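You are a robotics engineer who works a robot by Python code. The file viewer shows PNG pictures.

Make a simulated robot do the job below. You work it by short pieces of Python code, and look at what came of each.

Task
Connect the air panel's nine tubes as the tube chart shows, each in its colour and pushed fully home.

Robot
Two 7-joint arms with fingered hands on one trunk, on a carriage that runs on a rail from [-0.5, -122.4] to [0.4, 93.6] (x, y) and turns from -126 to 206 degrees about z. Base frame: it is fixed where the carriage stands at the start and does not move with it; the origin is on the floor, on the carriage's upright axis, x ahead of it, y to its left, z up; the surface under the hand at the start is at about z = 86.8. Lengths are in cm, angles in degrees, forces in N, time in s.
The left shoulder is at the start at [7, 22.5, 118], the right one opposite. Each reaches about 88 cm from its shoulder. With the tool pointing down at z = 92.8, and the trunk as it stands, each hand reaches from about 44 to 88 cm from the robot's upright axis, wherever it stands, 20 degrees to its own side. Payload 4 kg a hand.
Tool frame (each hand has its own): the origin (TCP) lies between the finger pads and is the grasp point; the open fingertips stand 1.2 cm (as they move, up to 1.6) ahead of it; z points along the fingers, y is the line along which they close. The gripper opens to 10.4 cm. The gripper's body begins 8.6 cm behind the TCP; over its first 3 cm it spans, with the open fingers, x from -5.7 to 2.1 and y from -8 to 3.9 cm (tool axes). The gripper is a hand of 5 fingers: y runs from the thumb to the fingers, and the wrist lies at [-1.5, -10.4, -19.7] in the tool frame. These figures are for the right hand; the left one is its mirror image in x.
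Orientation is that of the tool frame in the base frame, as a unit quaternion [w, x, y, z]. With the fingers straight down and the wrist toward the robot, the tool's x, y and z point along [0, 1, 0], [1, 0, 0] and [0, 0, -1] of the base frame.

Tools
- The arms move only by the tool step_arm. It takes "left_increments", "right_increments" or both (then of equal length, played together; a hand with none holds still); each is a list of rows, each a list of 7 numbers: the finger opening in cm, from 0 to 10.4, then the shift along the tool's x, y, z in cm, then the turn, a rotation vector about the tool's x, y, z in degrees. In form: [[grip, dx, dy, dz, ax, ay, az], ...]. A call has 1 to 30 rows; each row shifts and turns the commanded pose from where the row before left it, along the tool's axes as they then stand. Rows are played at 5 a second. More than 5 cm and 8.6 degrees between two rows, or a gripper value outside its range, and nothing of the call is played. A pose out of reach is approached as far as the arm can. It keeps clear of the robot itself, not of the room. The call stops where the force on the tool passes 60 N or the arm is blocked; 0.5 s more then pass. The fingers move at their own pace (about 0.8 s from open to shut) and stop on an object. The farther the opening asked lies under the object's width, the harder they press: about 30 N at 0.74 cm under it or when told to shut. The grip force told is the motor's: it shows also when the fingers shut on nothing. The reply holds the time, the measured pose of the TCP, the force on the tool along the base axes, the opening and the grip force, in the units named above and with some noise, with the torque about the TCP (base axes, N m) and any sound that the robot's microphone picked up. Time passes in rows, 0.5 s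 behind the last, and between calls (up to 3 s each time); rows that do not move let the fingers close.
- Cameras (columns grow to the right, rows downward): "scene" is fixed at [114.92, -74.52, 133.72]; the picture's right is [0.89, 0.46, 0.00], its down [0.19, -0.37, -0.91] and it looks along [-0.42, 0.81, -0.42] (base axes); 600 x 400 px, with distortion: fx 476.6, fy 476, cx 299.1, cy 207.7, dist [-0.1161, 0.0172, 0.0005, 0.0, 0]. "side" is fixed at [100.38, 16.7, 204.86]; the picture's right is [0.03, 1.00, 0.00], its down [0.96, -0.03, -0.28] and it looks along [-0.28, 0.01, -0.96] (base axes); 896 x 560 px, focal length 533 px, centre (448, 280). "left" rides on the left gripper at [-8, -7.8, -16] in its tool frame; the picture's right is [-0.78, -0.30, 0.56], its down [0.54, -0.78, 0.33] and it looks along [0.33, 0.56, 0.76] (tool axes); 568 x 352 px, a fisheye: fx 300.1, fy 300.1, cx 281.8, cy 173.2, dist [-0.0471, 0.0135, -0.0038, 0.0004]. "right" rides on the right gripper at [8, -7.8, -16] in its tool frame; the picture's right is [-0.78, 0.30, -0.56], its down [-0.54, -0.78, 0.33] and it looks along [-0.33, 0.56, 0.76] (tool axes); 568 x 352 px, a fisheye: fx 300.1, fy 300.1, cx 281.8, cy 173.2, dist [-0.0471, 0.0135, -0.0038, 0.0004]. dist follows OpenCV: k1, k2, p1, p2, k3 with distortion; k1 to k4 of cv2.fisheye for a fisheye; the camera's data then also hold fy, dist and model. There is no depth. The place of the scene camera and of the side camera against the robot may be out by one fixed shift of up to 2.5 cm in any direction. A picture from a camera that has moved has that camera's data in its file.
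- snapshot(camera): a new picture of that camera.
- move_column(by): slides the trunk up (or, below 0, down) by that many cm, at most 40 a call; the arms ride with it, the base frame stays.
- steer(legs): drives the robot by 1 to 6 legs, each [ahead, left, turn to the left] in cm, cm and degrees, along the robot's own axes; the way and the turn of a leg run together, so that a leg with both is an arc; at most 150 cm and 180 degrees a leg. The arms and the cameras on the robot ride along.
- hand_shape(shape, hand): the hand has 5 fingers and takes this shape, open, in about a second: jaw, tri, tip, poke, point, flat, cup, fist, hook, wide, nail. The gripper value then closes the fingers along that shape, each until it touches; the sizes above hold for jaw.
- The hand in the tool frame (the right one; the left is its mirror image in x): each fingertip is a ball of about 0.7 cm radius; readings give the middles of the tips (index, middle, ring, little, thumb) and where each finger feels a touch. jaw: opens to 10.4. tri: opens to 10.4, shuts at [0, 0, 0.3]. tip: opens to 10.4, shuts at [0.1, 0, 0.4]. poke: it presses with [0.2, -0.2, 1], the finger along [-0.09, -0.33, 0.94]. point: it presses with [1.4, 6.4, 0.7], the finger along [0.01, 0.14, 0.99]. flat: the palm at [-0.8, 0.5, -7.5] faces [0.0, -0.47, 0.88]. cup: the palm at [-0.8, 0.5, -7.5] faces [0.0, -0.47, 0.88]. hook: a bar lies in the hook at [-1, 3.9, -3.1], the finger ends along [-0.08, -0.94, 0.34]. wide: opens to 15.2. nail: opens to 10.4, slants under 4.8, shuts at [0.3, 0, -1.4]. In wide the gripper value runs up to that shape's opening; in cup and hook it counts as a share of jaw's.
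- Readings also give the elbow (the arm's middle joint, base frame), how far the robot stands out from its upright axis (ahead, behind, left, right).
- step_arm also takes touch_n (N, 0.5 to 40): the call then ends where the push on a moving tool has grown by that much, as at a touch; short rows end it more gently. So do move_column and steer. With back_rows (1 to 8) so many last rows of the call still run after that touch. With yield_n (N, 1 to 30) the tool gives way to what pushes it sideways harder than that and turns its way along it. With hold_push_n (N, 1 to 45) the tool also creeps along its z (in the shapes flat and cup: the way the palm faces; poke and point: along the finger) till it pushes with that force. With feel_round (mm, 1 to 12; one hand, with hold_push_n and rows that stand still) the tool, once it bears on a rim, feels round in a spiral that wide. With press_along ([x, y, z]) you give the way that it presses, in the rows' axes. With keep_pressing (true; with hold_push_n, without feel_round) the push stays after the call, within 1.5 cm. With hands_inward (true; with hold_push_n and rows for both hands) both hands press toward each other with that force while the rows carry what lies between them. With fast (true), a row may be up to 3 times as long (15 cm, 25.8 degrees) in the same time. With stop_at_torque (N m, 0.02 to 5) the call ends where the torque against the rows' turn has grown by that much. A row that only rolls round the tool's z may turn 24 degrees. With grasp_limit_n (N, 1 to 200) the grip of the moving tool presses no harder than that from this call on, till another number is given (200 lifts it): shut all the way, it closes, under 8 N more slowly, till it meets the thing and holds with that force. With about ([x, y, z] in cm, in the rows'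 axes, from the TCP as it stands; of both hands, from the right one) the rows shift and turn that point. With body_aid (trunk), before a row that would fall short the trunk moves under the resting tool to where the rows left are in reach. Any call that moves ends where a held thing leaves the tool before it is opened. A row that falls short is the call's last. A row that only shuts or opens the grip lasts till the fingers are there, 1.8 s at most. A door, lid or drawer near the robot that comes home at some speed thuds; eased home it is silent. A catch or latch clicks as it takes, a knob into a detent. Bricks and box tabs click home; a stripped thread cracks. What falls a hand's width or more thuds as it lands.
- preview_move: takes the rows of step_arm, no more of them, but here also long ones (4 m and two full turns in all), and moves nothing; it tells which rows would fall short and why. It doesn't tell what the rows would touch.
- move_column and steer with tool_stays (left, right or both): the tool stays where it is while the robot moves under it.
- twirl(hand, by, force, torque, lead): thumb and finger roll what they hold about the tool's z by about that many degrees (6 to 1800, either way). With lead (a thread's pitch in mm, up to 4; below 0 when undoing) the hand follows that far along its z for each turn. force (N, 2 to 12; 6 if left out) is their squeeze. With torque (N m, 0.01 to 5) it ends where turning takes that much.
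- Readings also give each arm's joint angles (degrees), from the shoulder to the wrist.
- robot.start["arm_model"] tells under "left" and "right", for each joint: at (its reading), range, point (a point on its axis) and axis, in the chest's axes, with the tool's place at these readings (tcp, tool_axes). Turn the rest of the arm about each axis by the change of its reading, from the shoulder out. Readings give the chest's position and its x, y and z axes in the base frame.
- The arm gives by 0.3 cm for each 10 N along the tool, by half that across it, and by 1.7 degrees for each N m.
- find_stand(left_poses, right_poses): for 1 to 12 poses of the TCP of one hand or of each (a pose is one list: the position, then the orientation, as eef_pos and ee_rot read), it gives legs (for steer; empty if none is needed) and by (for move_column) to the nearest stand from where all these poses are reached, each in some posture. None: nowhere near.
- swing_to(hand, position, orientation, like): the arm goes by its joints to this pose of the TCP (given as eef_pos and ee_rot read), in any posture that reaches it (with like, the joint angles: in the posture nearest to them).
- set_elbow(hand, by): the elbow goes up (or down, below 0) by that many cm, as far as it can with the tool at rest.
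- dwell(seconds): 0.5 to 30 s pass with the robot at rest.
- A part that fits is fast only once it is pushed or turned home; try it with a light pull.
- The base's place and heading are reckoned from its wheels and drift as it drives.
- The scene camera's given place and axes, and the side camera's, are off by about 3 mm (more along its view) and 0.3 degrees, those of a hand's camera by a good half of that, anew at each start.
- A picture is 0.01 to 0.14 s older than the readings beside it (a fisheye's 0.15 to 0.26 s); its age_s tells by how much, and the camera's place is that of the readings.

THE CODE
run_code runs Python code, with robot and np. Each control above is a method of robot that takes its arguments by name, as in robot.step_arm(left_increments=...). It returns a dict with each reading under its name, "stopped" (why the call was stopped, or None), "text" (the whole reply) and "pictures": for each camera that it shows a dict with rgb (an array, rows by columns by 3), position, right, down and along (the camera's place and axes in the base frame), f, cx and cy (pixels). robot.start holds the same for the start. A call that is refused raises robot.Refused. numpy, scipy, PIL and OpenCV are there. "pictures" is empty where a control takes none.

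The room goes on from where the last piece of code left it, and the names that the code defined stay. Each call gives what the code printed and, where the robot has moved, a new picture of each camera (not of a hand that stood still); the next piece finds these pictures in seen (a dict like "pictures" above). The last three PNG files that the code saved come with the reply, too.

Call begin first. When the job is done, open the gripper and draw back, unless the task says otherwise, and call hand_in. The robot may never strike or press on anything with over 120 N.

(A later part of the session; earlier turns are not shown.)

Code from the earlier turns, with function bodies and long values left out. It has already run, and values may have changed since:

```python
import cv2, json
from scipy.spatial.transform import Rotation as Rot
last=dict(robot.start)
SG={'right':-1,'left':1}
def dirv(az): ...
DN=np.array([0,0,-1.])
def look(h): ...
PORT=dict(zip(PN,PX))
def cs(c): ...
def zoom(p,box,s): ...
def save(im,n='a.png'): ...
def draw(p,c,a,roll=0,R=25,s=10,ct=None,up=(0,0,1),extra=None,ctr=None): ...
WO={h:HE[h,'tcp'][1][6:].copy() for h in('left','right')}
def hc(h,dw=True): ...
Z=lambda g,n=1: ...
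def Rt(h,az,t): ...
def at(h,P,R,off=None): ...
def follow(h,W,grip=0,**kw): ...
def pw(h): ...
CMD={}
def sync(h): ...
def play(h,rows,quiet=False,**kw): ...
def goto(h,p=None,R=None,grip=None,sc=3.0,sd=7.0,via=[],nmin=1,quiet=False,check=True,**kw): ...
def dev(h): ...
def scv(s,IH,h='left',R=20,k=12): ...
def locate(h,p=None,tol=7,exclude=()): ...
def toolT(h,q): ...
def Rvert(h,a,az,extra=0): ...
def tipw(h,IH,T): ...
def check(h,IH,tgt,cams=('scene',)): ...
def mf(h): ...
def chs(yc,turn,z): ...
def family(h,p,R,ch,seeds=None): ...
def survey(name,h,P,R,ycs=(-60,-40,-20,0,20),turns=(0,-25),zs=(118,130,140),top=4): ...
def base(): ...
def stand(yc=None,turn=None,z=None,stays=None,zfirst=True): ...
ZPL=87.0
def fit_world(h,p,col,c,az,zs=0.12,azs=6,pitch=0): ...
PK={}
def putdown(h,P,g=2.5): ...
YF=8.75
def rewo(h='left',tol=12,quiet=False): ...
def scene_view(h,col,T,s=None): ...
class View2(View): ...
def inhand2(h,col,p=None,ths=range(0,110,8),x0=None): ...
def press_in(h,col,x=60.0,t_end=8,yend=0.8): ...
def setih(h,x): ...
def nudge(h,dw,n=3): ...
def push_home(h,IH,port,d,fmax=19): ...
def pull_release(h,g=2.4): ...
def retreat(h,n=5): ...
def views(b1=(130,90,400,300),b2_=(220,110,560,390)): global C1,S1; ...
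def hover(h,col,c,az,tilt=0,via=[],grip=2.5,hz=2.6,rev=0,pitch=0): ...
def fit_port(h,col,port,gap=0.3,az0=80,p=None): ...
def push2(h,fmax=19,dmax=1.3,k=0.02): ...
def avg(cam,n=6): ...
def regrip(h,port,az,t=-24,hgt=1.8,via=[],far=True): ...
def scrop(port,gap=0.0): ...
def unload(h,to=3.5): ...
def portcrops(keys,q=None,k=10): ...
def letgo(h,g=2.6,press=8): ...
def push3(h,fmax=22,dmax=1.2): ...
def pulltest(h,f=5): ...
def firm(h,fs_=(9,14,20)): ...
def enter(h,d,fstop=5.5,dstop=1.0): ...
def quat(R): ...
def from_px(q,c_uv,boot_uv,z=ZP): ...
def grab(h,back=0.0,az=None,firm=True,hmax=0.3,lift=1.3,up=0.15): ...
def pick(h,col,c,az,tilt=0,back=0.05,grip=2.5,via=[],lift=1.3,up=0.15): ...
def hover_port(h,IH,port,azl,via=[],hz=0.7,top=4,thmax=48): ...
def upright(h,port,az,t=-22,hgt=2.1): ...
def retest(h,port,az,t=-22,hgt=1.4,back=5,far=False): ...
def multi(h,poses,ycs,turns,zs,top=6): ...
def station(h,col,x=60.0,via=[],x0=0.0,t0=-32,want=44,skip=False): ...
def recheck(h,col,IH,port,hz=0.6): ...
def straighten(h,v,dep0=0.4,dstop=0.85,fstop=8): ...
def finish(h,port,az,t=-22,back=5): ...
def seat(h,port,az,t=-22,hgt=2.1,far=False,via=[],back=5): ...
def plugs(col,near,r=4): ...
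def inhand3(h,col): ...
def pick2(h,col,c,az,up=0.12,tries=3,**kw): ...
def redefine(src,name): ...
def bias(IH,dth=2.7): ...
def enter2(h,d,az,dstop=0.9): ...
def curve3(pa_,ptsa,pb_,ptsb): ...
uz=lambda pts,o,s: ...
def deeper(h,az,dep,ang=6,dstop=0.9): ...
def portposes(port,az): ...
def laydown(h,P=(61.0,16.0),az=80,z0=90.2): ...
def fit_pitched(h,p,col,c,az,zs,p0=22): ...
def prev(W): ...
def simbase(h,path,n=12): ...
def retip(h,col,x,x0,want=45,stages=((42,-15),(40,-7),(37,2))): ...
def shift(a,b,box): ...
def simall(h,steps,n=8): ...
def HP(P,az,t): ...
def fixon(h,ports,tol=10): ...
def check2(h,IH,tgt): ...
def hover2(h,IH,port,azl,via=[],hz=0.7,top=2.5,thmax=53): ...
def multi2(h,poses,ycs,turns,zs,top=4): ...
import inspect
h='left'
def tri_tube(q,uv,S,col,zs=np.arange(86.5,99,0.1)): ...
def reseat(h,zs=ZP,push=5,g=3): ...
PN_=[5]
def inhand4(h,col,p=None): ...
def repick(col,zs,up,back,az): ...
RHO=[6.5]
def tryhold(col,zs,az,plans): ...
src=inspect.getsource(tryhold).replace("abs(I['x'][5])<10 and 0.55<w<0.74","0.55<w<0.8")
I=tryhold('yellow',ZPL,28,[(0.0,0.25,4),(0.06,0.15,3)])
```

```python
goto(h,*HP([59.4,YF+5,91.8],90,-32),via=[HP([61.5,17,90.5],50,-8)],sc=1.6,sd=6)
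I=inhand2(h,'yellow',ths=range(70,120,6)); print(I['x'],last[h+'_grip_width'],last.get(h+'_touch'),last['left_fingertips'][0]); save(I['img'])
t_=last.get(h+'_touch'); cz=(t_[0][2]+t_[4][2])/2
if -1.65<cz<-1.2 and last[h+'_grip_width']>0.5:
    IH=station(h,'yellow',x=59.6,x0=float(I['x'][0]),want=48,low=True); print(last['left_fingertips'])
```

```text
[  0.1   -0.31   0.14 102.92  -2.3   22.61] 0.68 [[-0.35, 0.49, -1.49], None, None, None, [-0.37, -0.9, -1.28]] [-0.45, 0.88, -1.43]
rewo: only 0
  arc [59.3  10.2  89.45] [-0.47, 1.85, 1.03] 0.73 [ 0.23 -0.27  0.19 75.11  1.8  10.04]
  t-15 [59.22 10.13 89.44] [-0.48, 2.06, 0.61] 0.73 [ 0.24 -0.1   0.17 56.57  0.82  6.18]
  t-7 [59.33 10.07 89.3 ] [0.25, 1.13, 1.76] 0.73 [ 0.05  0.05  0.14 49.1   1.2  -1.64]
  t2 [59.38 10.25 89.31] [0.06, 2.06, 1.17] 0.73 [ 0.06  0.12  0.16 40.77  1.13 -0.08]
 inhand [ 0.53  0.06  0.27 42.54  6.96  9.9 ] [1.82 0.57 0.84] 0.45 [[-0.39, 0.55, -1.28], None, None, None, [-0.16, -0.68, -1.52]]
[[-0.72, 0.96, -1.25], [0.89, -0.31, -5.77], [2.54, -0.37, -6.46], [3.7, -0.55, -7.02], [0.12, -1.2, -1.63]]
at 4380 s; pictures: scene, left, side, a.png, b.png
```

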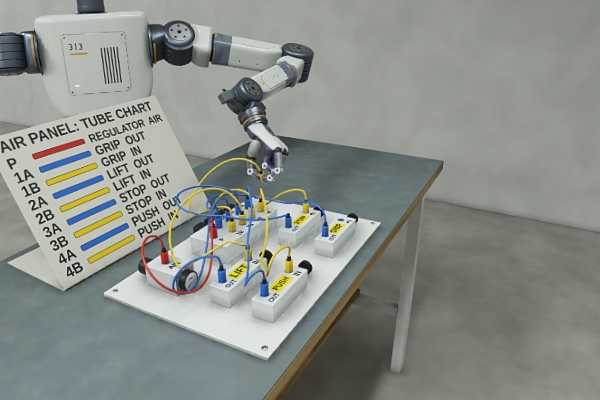

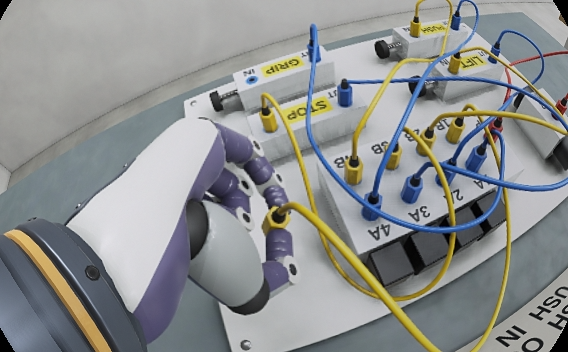

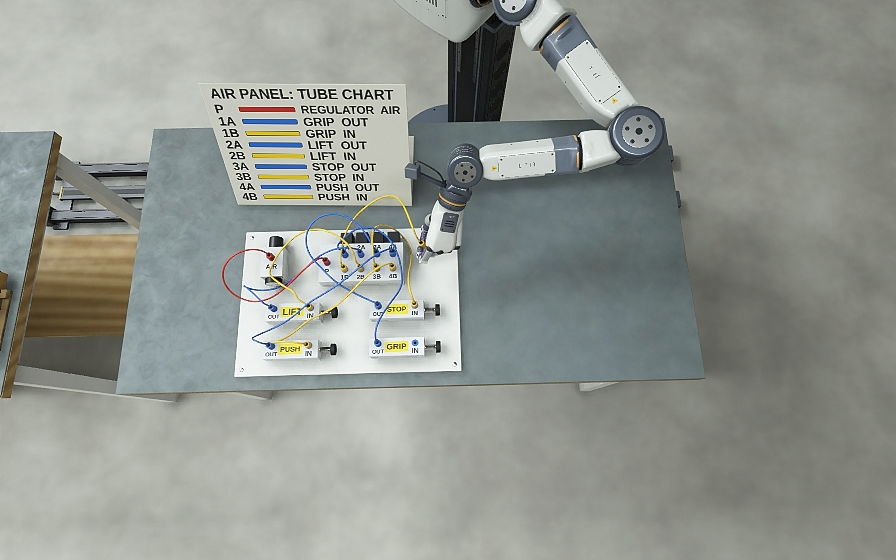

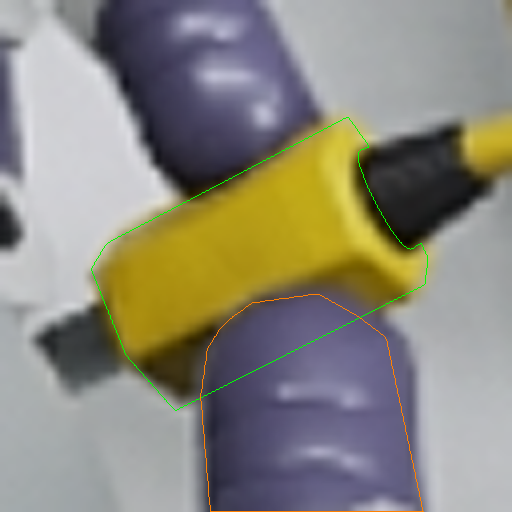

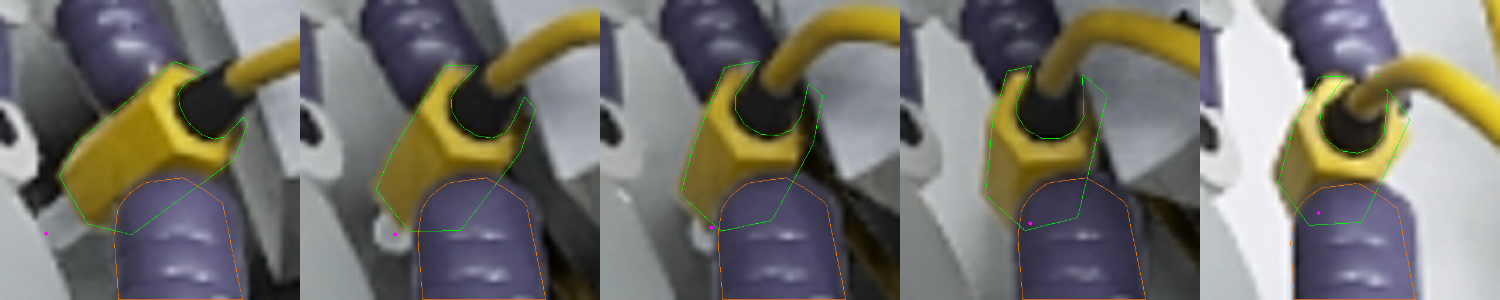

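```python
for k in range(2):
    play(h,Z(0,5),grasp_limit_n=9,quiet=True); print(last[h+'_grip_width'],last.get(h+'_touch'),last['left_fingertips'][0],last['left_fingertips'][4])
IH=inhand4(h,'yellow'); print(IH['x'],last[h+'_grip_width'])
save(np.hstack([cv2.resize(IH['img'],(512,512)),scv(avg('scene',3),IH),scv(avg('side',3),IH)]))
```

```text
0.55 [[-0.17, 0.5, -1.25], None, None, None, [0.0, -0.72, -1.43]] [-0.39, 0.88, -1.33] [0.16, -1.17, -1.44]
0.55 [[-0.15, 0.49, -1.23], None, None, None, [0.0, -0.7, -1.52]] [-0.39, 0.88, -1.33] [0.16, -1.17, -1.44]
[ 0.57 -0.06  0.43 44.03 11.49  8.75] 0.55
at 4383 s; pictures: scene, side, a.png
```

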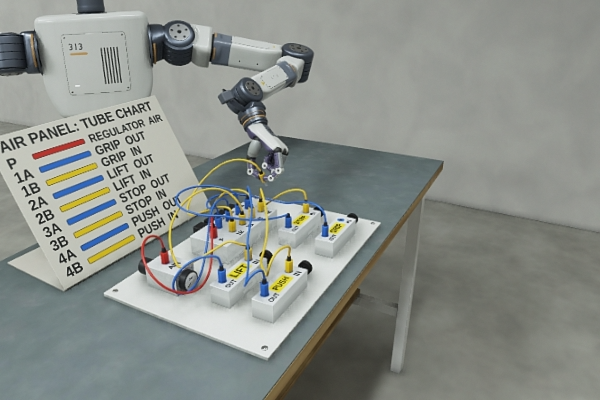

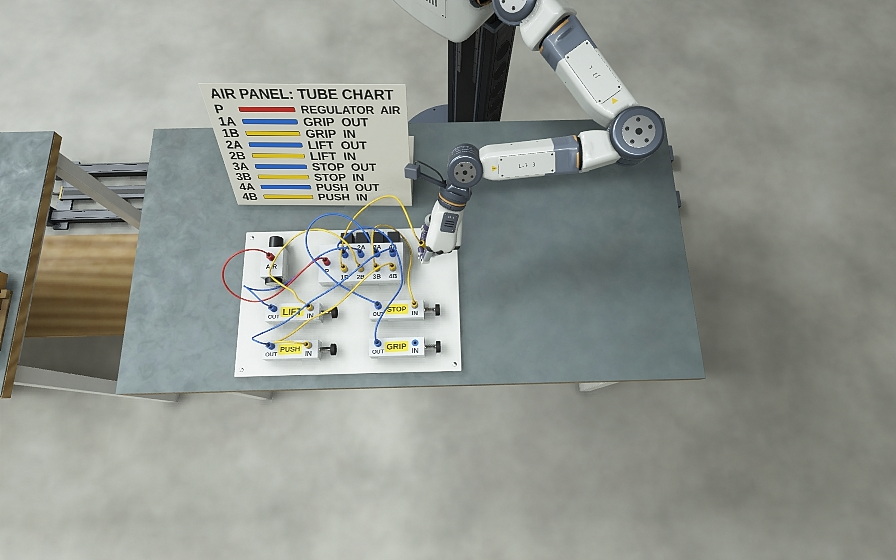

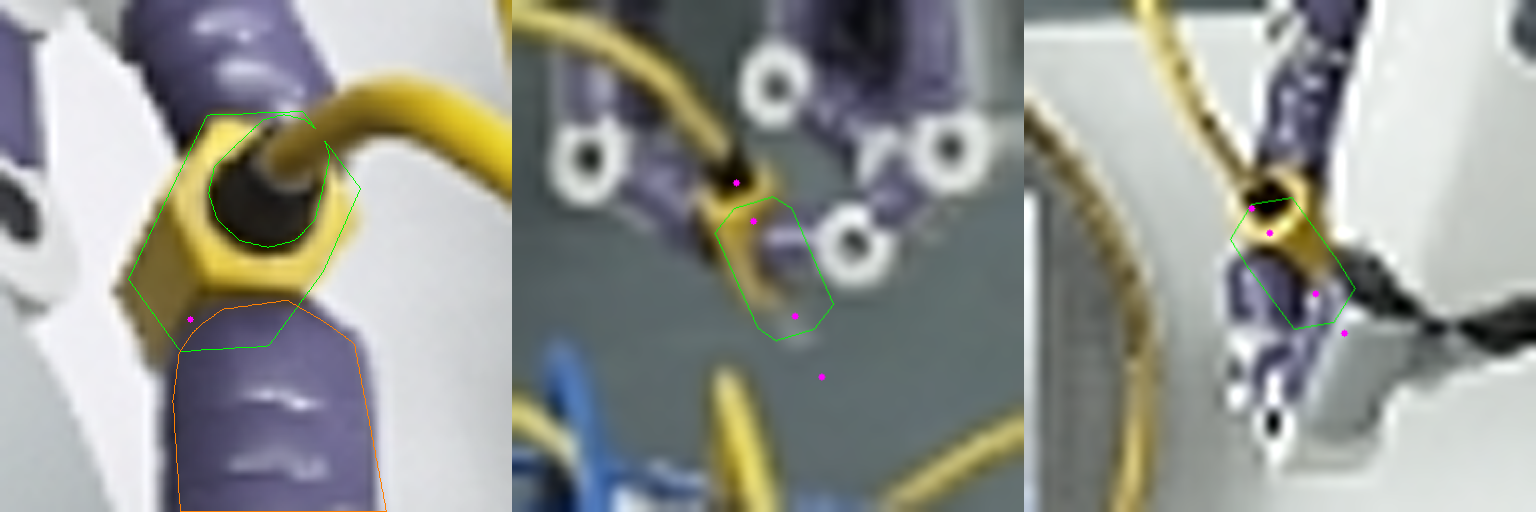

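```python
goto(h,*HP([62,14.5,96],45,-35),sc=1.2,sd=5)
play(h,Z(0,4),grasp_limit_n=9,quiet=True); print(last[h+'_grip_width'],last.get(h+'_touch'),last['left_fingertips'][0],last['left_fingertips'][4])
IH=inhand2(h,'yellow',ths=range(30,70,6)); print(IH['x'])
save(np.hstack([cv2.resize(IH['img'],(512,512)),scv(avg('scene',2),IH),scv(avg('side',2),IH)]))
for az in(60,50,40,30):
    ss=[HP([61,11,106],50,-40),HP([72,12,104],az,-44),HP(PORT['GI']+[0,0,6.8]+dirv(az)*5.3+dirv(az+90),az,-45),HP(PORT['GI']+[0,0,1.5],az,-46),HP(PORT['GI']+[0,0,1.2],az,-24)]
    print(az,simall(h,ss,n=4)[2:])
```

```text
0.55 [[-0.17, 0.52, -1.36], None, None, None, [0.02, -0.8, -1.45]] [-0.39, 0.88, -1.33] [0.16, -1.17, -1.44]
[ 0.27  0.02  0.23 46.2   6.49 14.8 ]
60 ['e0.00 l44 c21.6 t16.0 q[ 53  59 -46  47 120 -55  -9]', 'e0.00 l44 c21.0 t10.4 q[ 50  53 -47  46 120 -48 -10]', 'e0.00 l48 c21.2 t11.7 q[ 58  58 -63  60  94 -41  10]']
50 ['e0.00 l10 c19.3 t16.0 q[ 70  45 -48  12 117 -74 -31]', 'e0.00 l16 c19.3 t10.4 q[ 59  45 -46  25 120 -64 -26]', 'e0.00 l32 c20.0 t11.7 q[ 59  54 -58  51 102 -49 -10]']
40 ['e0.17 l5 c18.7 t17.2 q[ 65  49 -46  25 116 -75 -30]', 'e0.59 l7 c18.2 t11.2 q[ 64  40 -41  14 112 -74 -36]', 'e0.41 l4 c16.8 t12.1 q[ 72  35 -49   6 102 -69 -44]']
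30 ['e0.29 l5 c18.3 t18.3 q[ 66  48 -44  26 113 -80 -33]', 'e0.27 l24 c19.0 t12.4 q[ 59  43 -36  26 108 -78 -35]', 'e0.52 l4 c16.8 t13.1 q[ 72  35 -43   6  96 -73 -52]']
at 4387 s; pictures: scene, left, side, a.png
```

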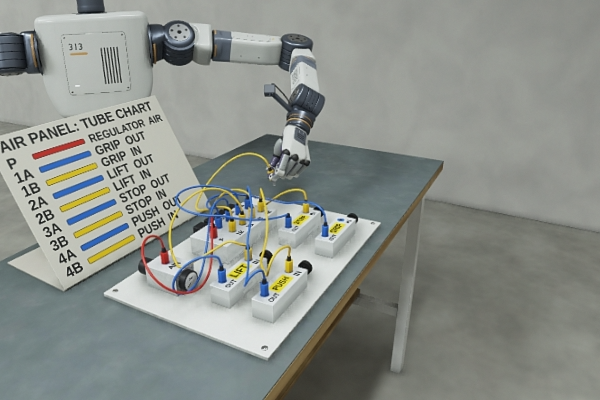

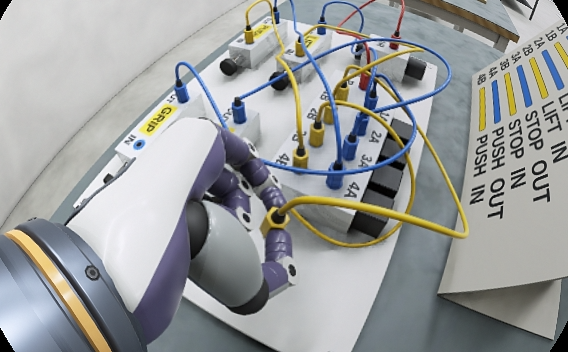

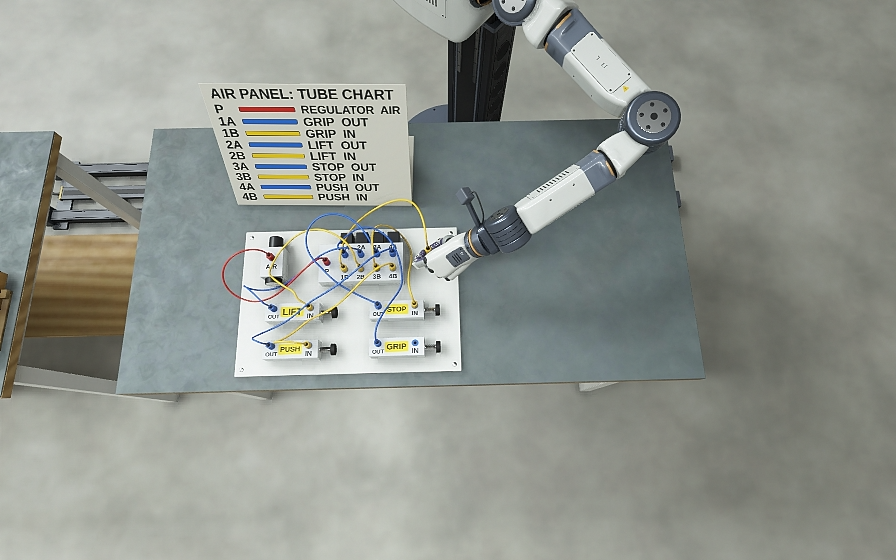

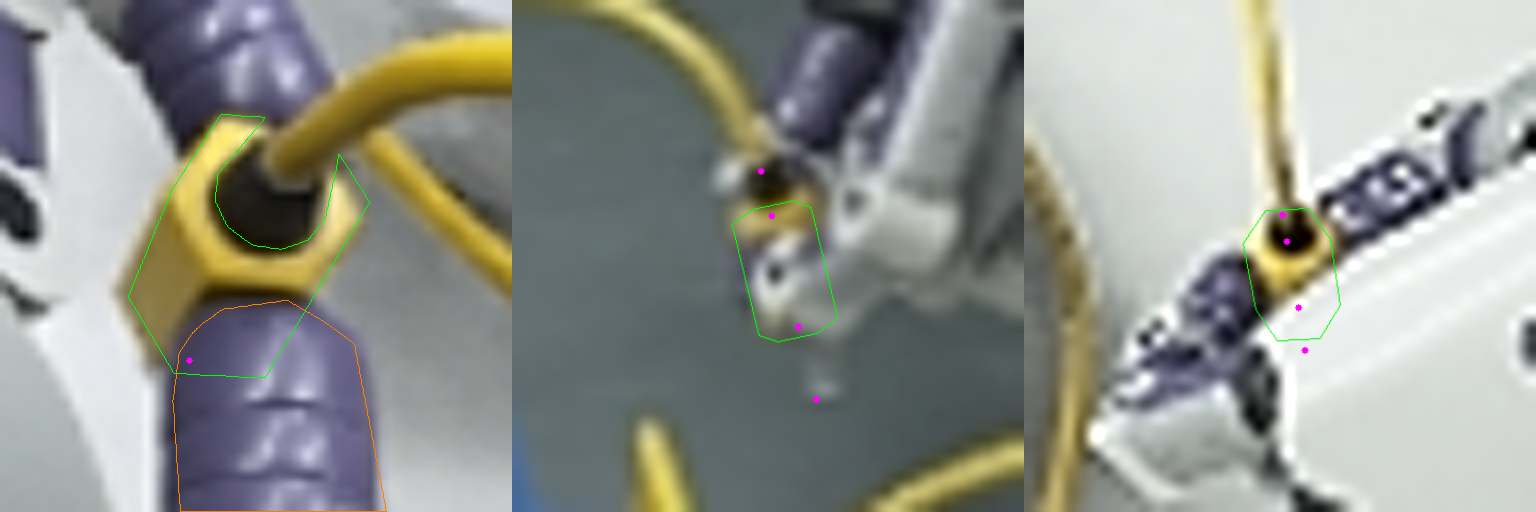

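```python
play(h,Z(0,1),grasp_limit_n=10,quiet=True); ims=[]
def rep(): 
    F=mf(h); ft=last['left_fingertips']; print(pw(h),F,last[h+'_grip_width'],ft[0],ft[4]); ims.append(zoom(cs('scene'),(140,100,380,300),2.5)); return last[h+'_grip_width']>0.42
for P,az,t in(([61,11,106],50,-40),([70,12,105],55,-43),([77,13.5,101],58,-45)):
    goto(h,*HP(P,az,t),sc=1.6,sd=5)
    if not rep(): break
IH=inhand2(h,'yellow',ths=range(30,70,6)); print(IH['x'])
save(np.hstack(ims),'b.png'); save(np.hstack([cv2.resize(IH['img'],(512,512)),scv(avg('scene',2),IH),scv(avg('side',2),IH)]))
```

```text
[ 60.96  11.18 105.81] [ 0.02 -0.08 -0.43] 0.55 [-0.39, 0.88, -1.33] [0.16, -1.17, -1.44]
[ 69.9   12.19 104.79] [ 0.   -0.02  0.27] 0.52 [-0.39, 0.88, -1.33] [0.14, -1.17, -1.54]
[ 76.84  13.84 100.81] [-0.1  -0.08  0.38] 0.51 [-0.39, 0.88, -1.33] [0.14, -1.17, -1.54]
[  0.2    0.13   0.23  52.17   8.18 -19.28]
at 4395 s; pictures: scene, left, side, b.png, a.png
```

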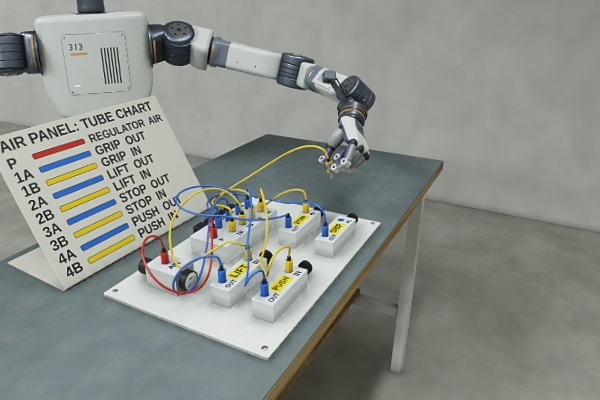

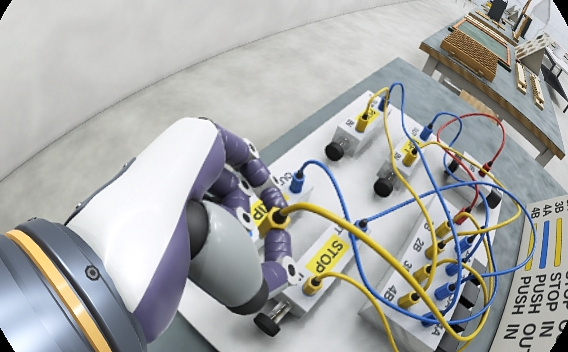

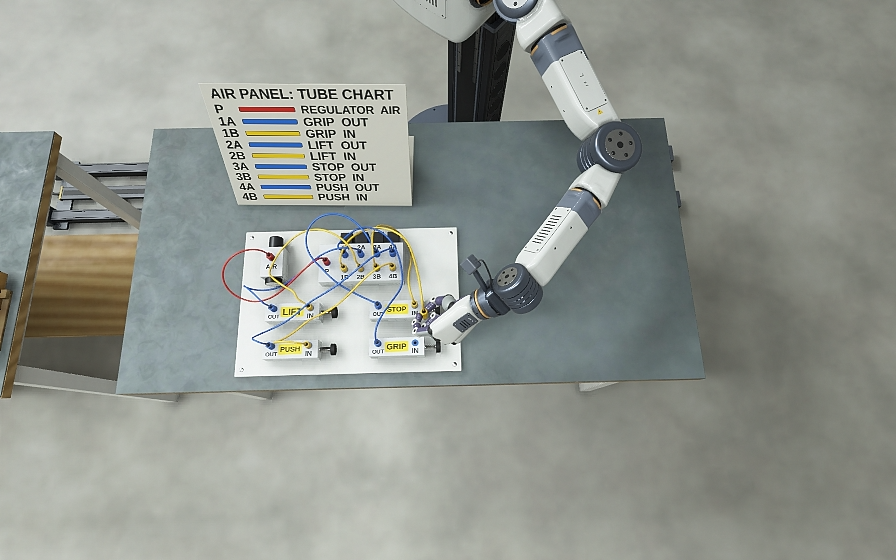

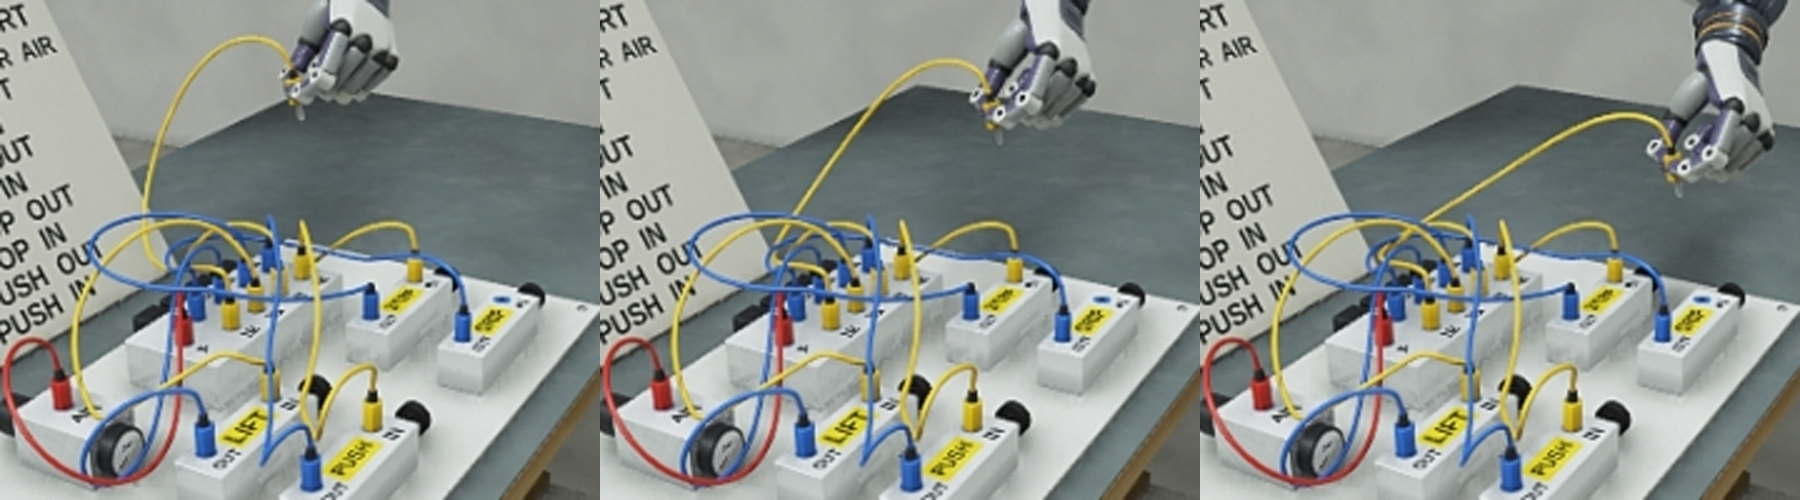

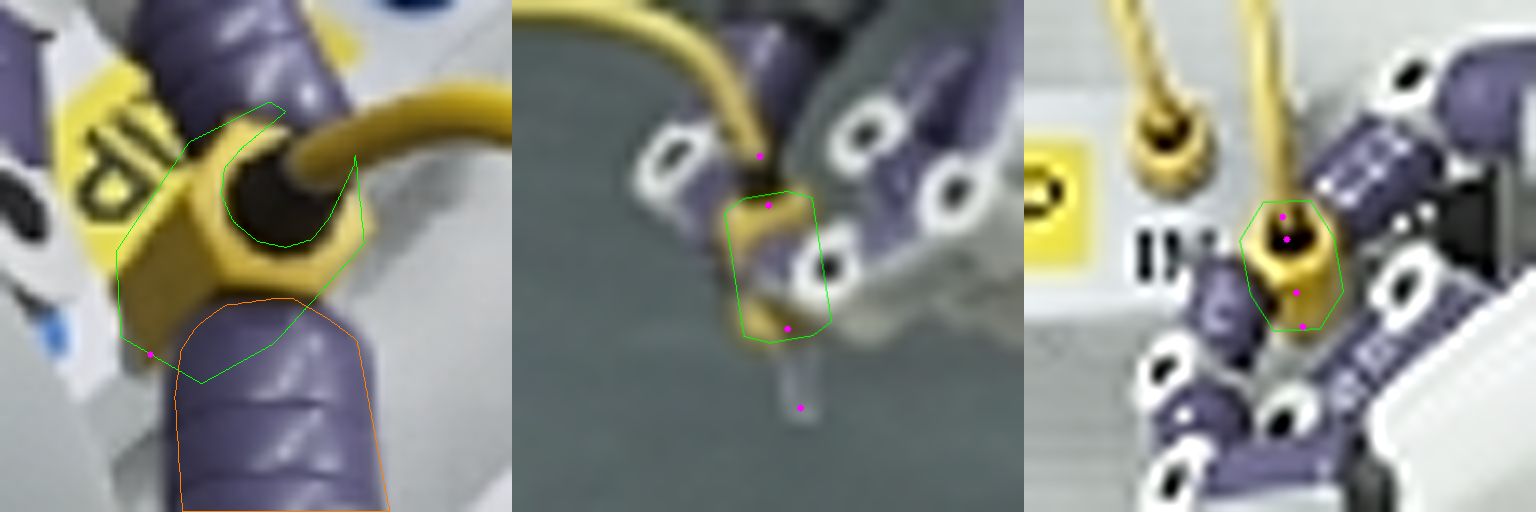

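```python
port='GI'; play(h,Z(0,1),grasp_limit_n=11,quiet=True)
goto(h,*HP(PORT[port]+[0,0,6.8]+dirv(60)*5.3+dirv(150),60,-49),sc=1.3,sd=5)
r=fixon(h,['GI']); IH=inhand2(h,'yellow',ths=range(40,76,6)); print(IH['x'],last[h+'_grip_width'],last.get(h+'_touch'))
save(np.hstack([cv2.resize(IH['img'],(512,512)),scv(avg('scene',2),IH),scv(avg('side',2),IH)]),'b.png')
if r is not None and np.linalg.norm(r[0])<0.45 and last[h+'_grip_width']>0.4 and IH['x'][3]<58:
    WO[h]=WO[h]+r[0]; IHb=IH; print(WO[h])
    d,im=hover2(h,IHb,port,60,thmax=50); save(im)
```

```text
fixon ['GI'] d [-0.05 -0.01  0.01] res [-0.01 -0.  ]
[ 0.28  0.09  0.27 52.84  6.7  14.05] 0.51 [[-0.27, 0.52, -1.34], None, None, None, [0.03, -0.73, -1.52]]
[-0.15  0.14 -0.38]
 tilt 50.3 {'err': 0.0, 'lim': 38, 'chart': 20.6, 'table': 10.6, 'q': array([ 53.,  50., -48.,  40., 120., -55.,  -7.])}
 d [0.01 0.1  0.62] [-0.2, -0.3, 0.5] 0.51 (20.9, 12.6)
at 4402 s; pictures: scene, left, side, b.png, a.png
```

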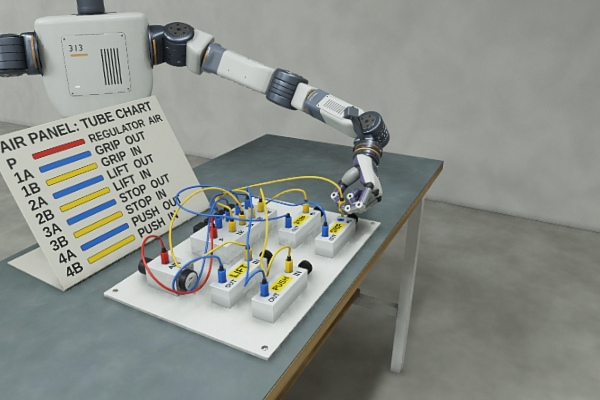

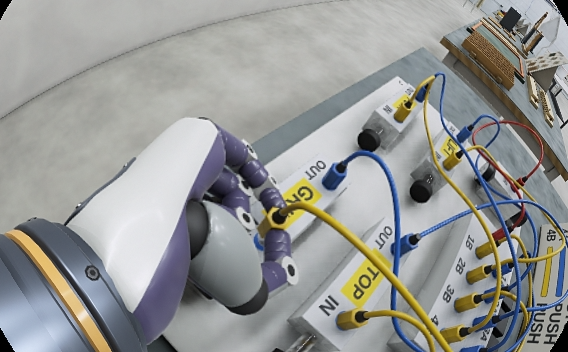

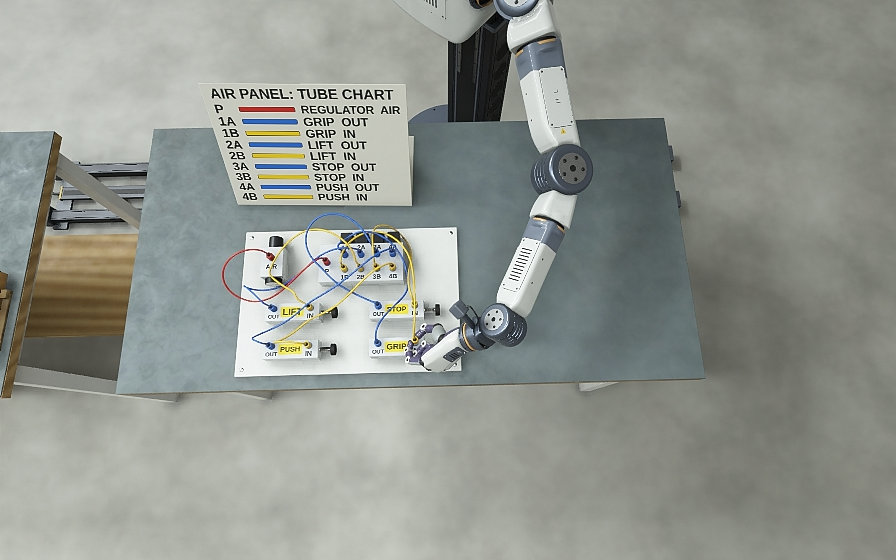

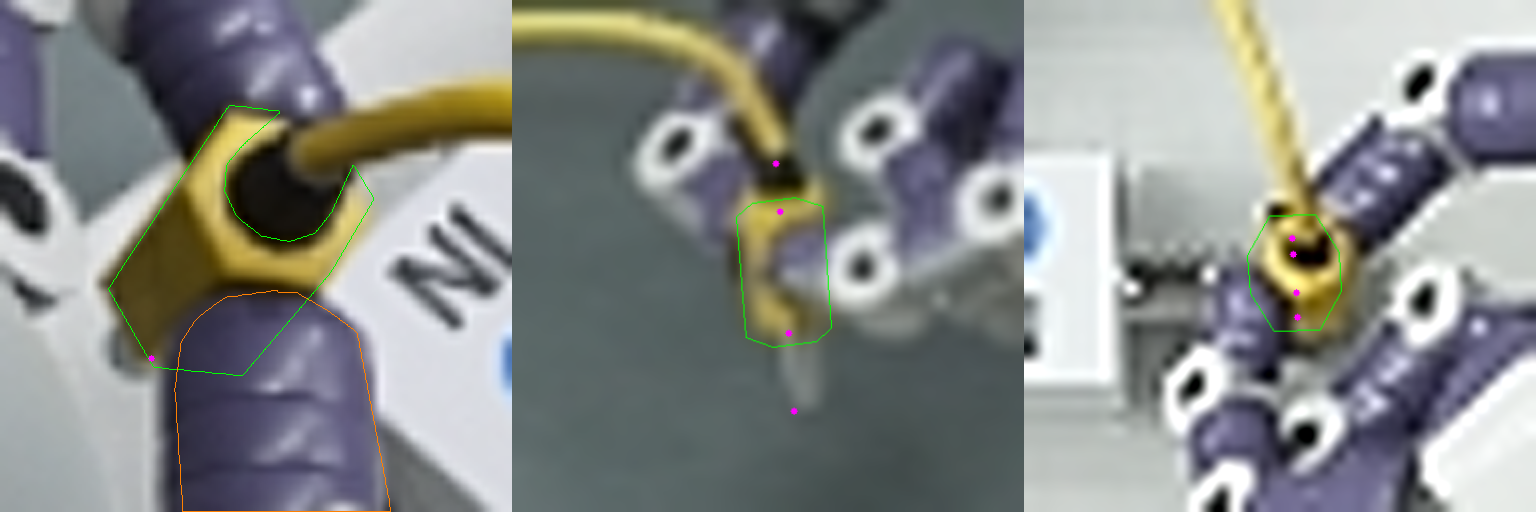

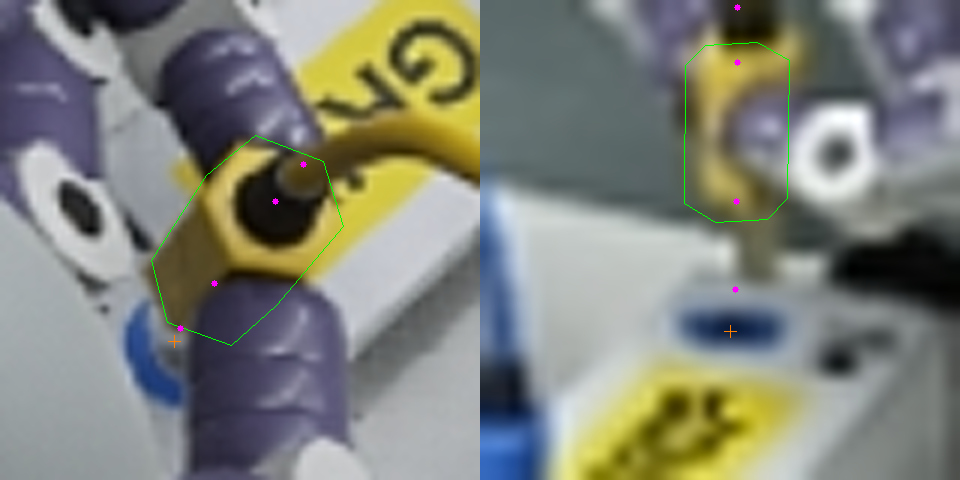

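```python
x=IH['x'].copy(); x[3]+=3.2; IHb=setih(h,x); WO[h]=WO[h]+[0.13,0.08,0]
R=Rvert(h,IHb['a'],60); ex=x[3]-54; R=R@Rot.from_rotvec([0,np.radians(SG[h]*ex),0]).as_matrix()
p=at(h,PORT[port]+[0,0,0.6],R,IHb['tip']); goto(h,p+[0,0,0.5]-dirv(60)*0.15,R,sc=0.4,sd=3); goto(h,p,R,sc=0.3)
d,im=check2(h,IHb,PORT[port]); print(d,last[h+'_grip_width'],last.get(h+'_touch'))
if np.linalg.norm(d[:2])>0.07:
    goto(h,CMD[h][0]-np.r_[d[:2],0],sc=0.3); d,im=check2(h,IHb,PORT[port]); print(d)
save(im)
```

```text
[-0.17  0.08  0.55] 0.51 [[-0.24, 0.46, -1.3], None, None, None, [0.13, -0.65, -1.52]]
[-0.15  0.02  0.45]
at 4405 s; pictures: scene, left, side, a.png
```

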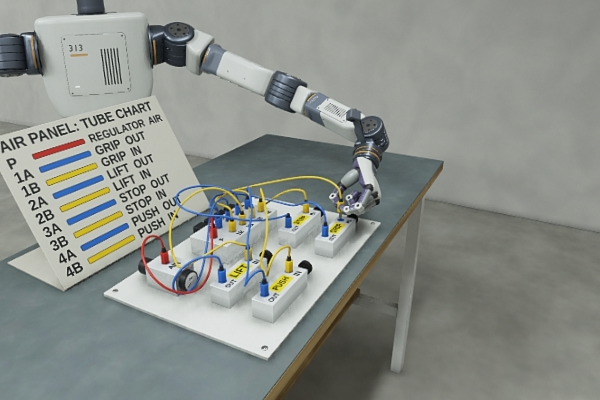

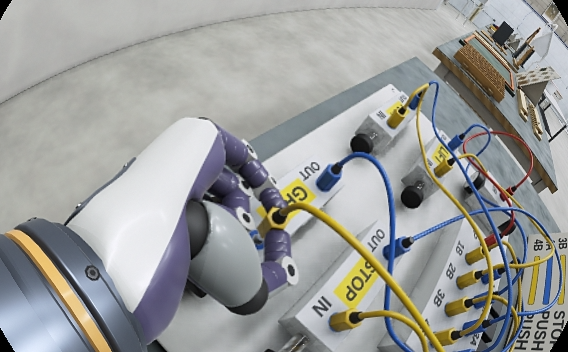

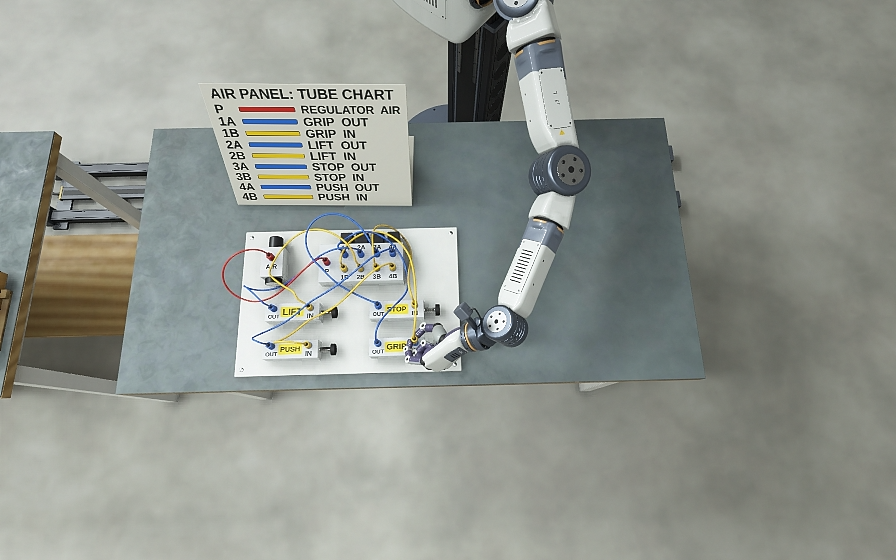

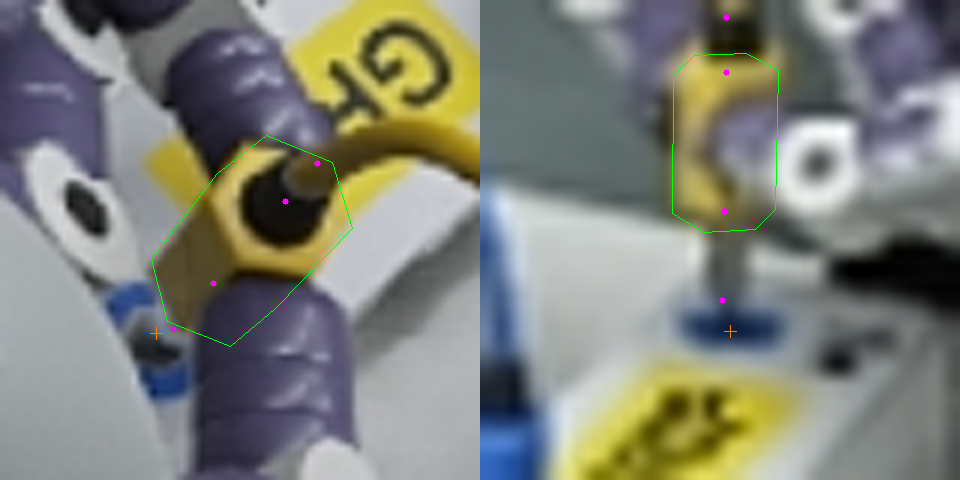

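```python
goto(h,CMD[h][0]+[0.1,-0.04,0],sc=0.3)
d,im=check2(h,IHb,PORT[port]); print(d); save(im,'b.png')
why,dep=enter2(h,d,60)
save(np.hstack([zoom(look(h),(235,170,325,280),4),scrop(port)])); print(last.get(h+'_touch'))
```

```text
[ 0.15 -0.06  0.47]
 enter -0.08:-0.2/0.1 0.08:1.2/0.3 0.14:1.7/0.1 0.40:2.3/-0.2 0.40:2.3/-0.5 0.56:3.6/-0.1 0.85:4.0/-0.5 0.83:4.2/0.2 0.85:4.9/0.5 0.88:7.3/1.4 torque w 0.53 tq 0.26 moved [-0.16  0.11] [0, 2, 4]
[[-0.24, 0.54, -1.4], None, [3.18, 1.1, -3.51], None, [0.09, -0.69, -1.51]]
at 4417 s; pictures: scene, left, side, b.png, a.png
```

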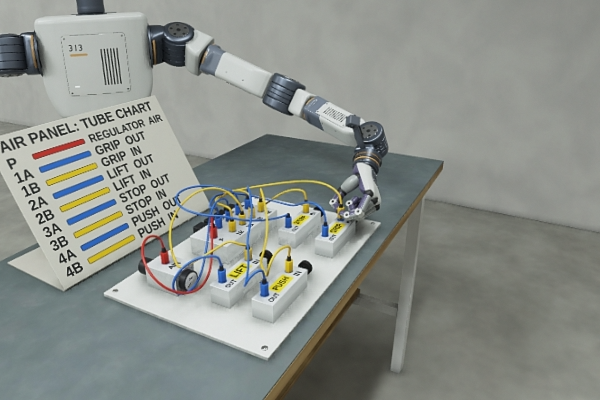

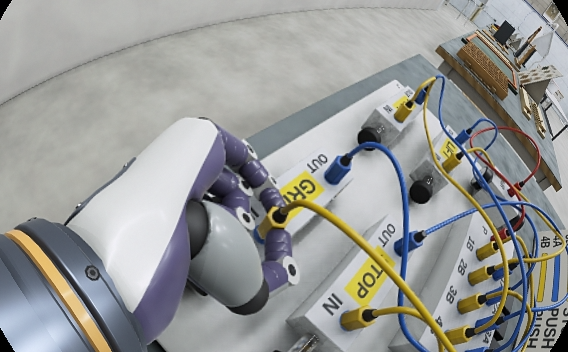

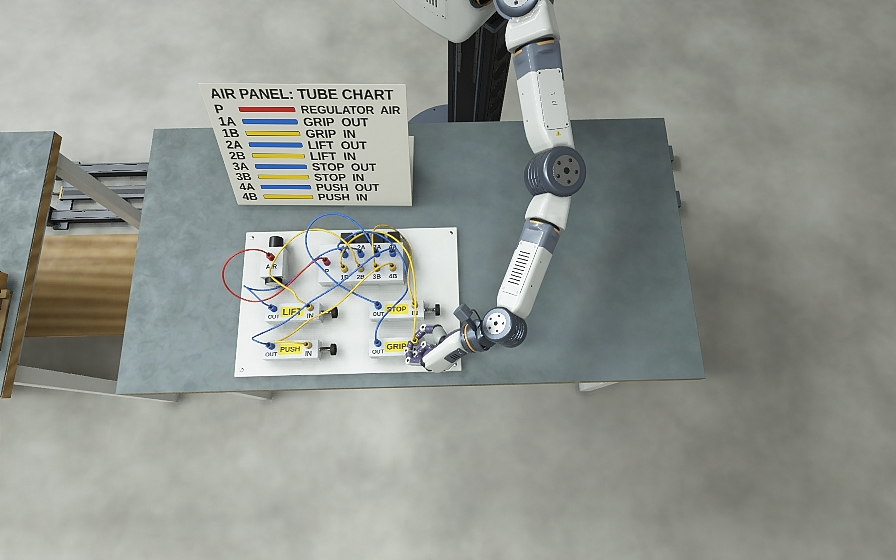

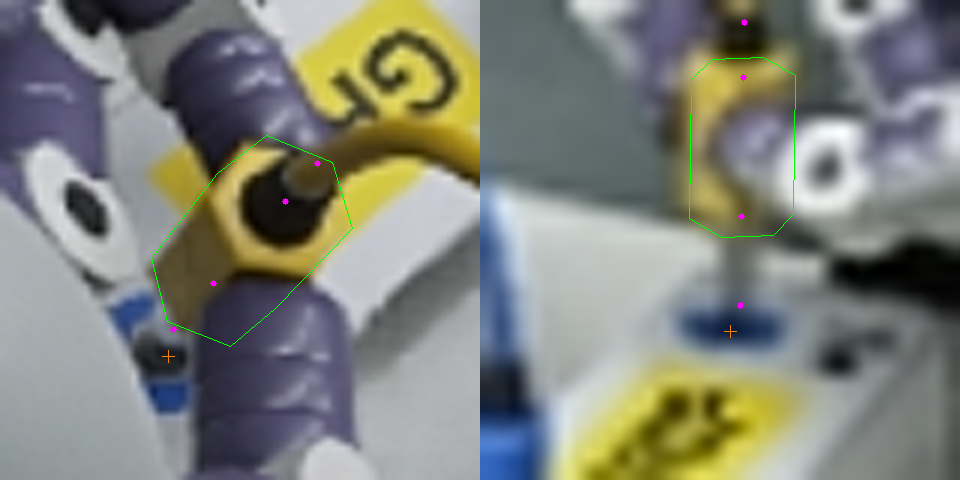

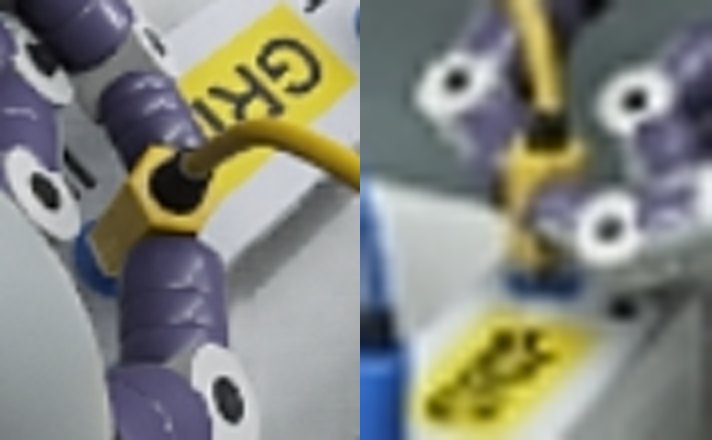

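```python
dep=deeper(h,60,dep,ang=5,dstop=1.0)
a1=np.hstack([zoom(look(h),(235,170,325,280),4),scrop(port)]); print(last.get(h+'_touch'),last[h+'_mean force']); save(a1)
```

```text
deeper ['1.04:[ 0.2 -0.7  4.7]'] 0.54 [0, 4] tilt 49.338170722160726
[[-0.16, 0.5, -1.31], None, None, None, [0.1, -0.68, -1.5]] [0.15, -0.39, 4.45]
at 4419 s; pictures: scene, left, side, a.png
```

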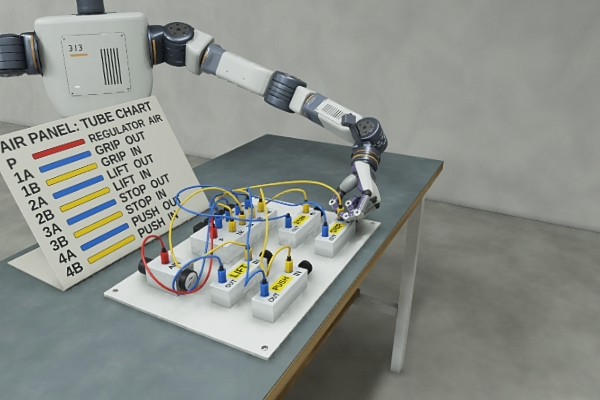

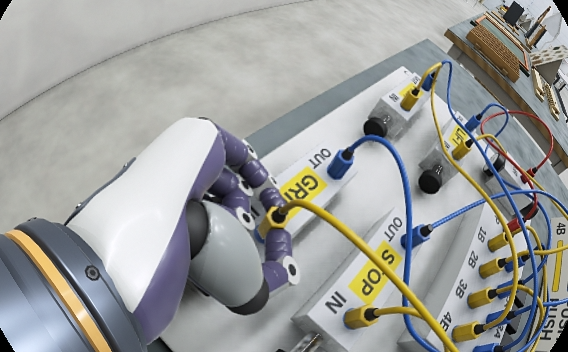

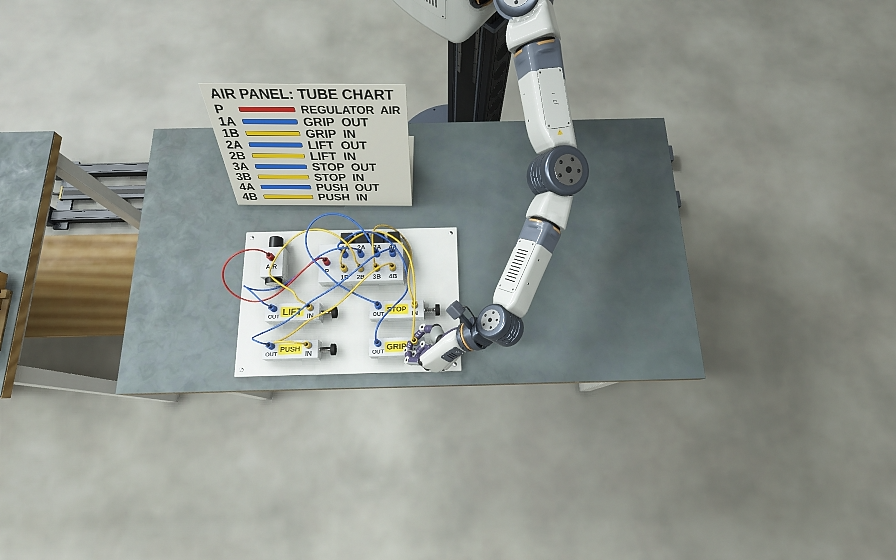

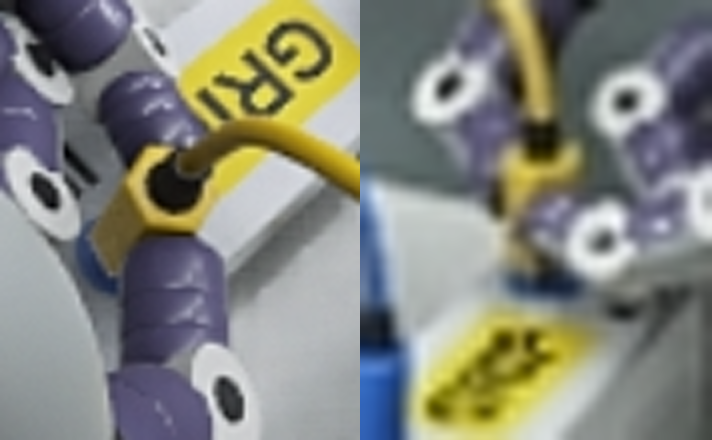

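```python
for k in range(2):
    F,_=nudge(h,[0,0,-0.13]); print(F,pw(h),last[h+'_grip_width'],[i for i,t_ in enumerate(last.get(h+'_touch') or []) if t_])
    if F[2]>6.5: break
FIXP=[]; WO[h]=np.array([-0.2,0.1,-0.38])
ims=upright(h,'GI',60,t=-24,hgt=2.0)
save(np.hstack(ims+[scrop('GI')]))
q=hc(h); save(draw(q,PORT['GI']+[0,0,1.1+0.5],DN,R=40,s=7,extra=[PORT['GI']]),'b.png')
```

```text
[-0.37 -1.06  6.06] [80.7  11.37 91.79] 0.54 [0, 4]
[-0.38 -0.89  7.41] [80.7  11.37 91.76] 0.55 [0, 4]
 upright [0.14 0.37 0.14] None
at 4429 s; pictures: scene, left, side, a.png, b.png
```

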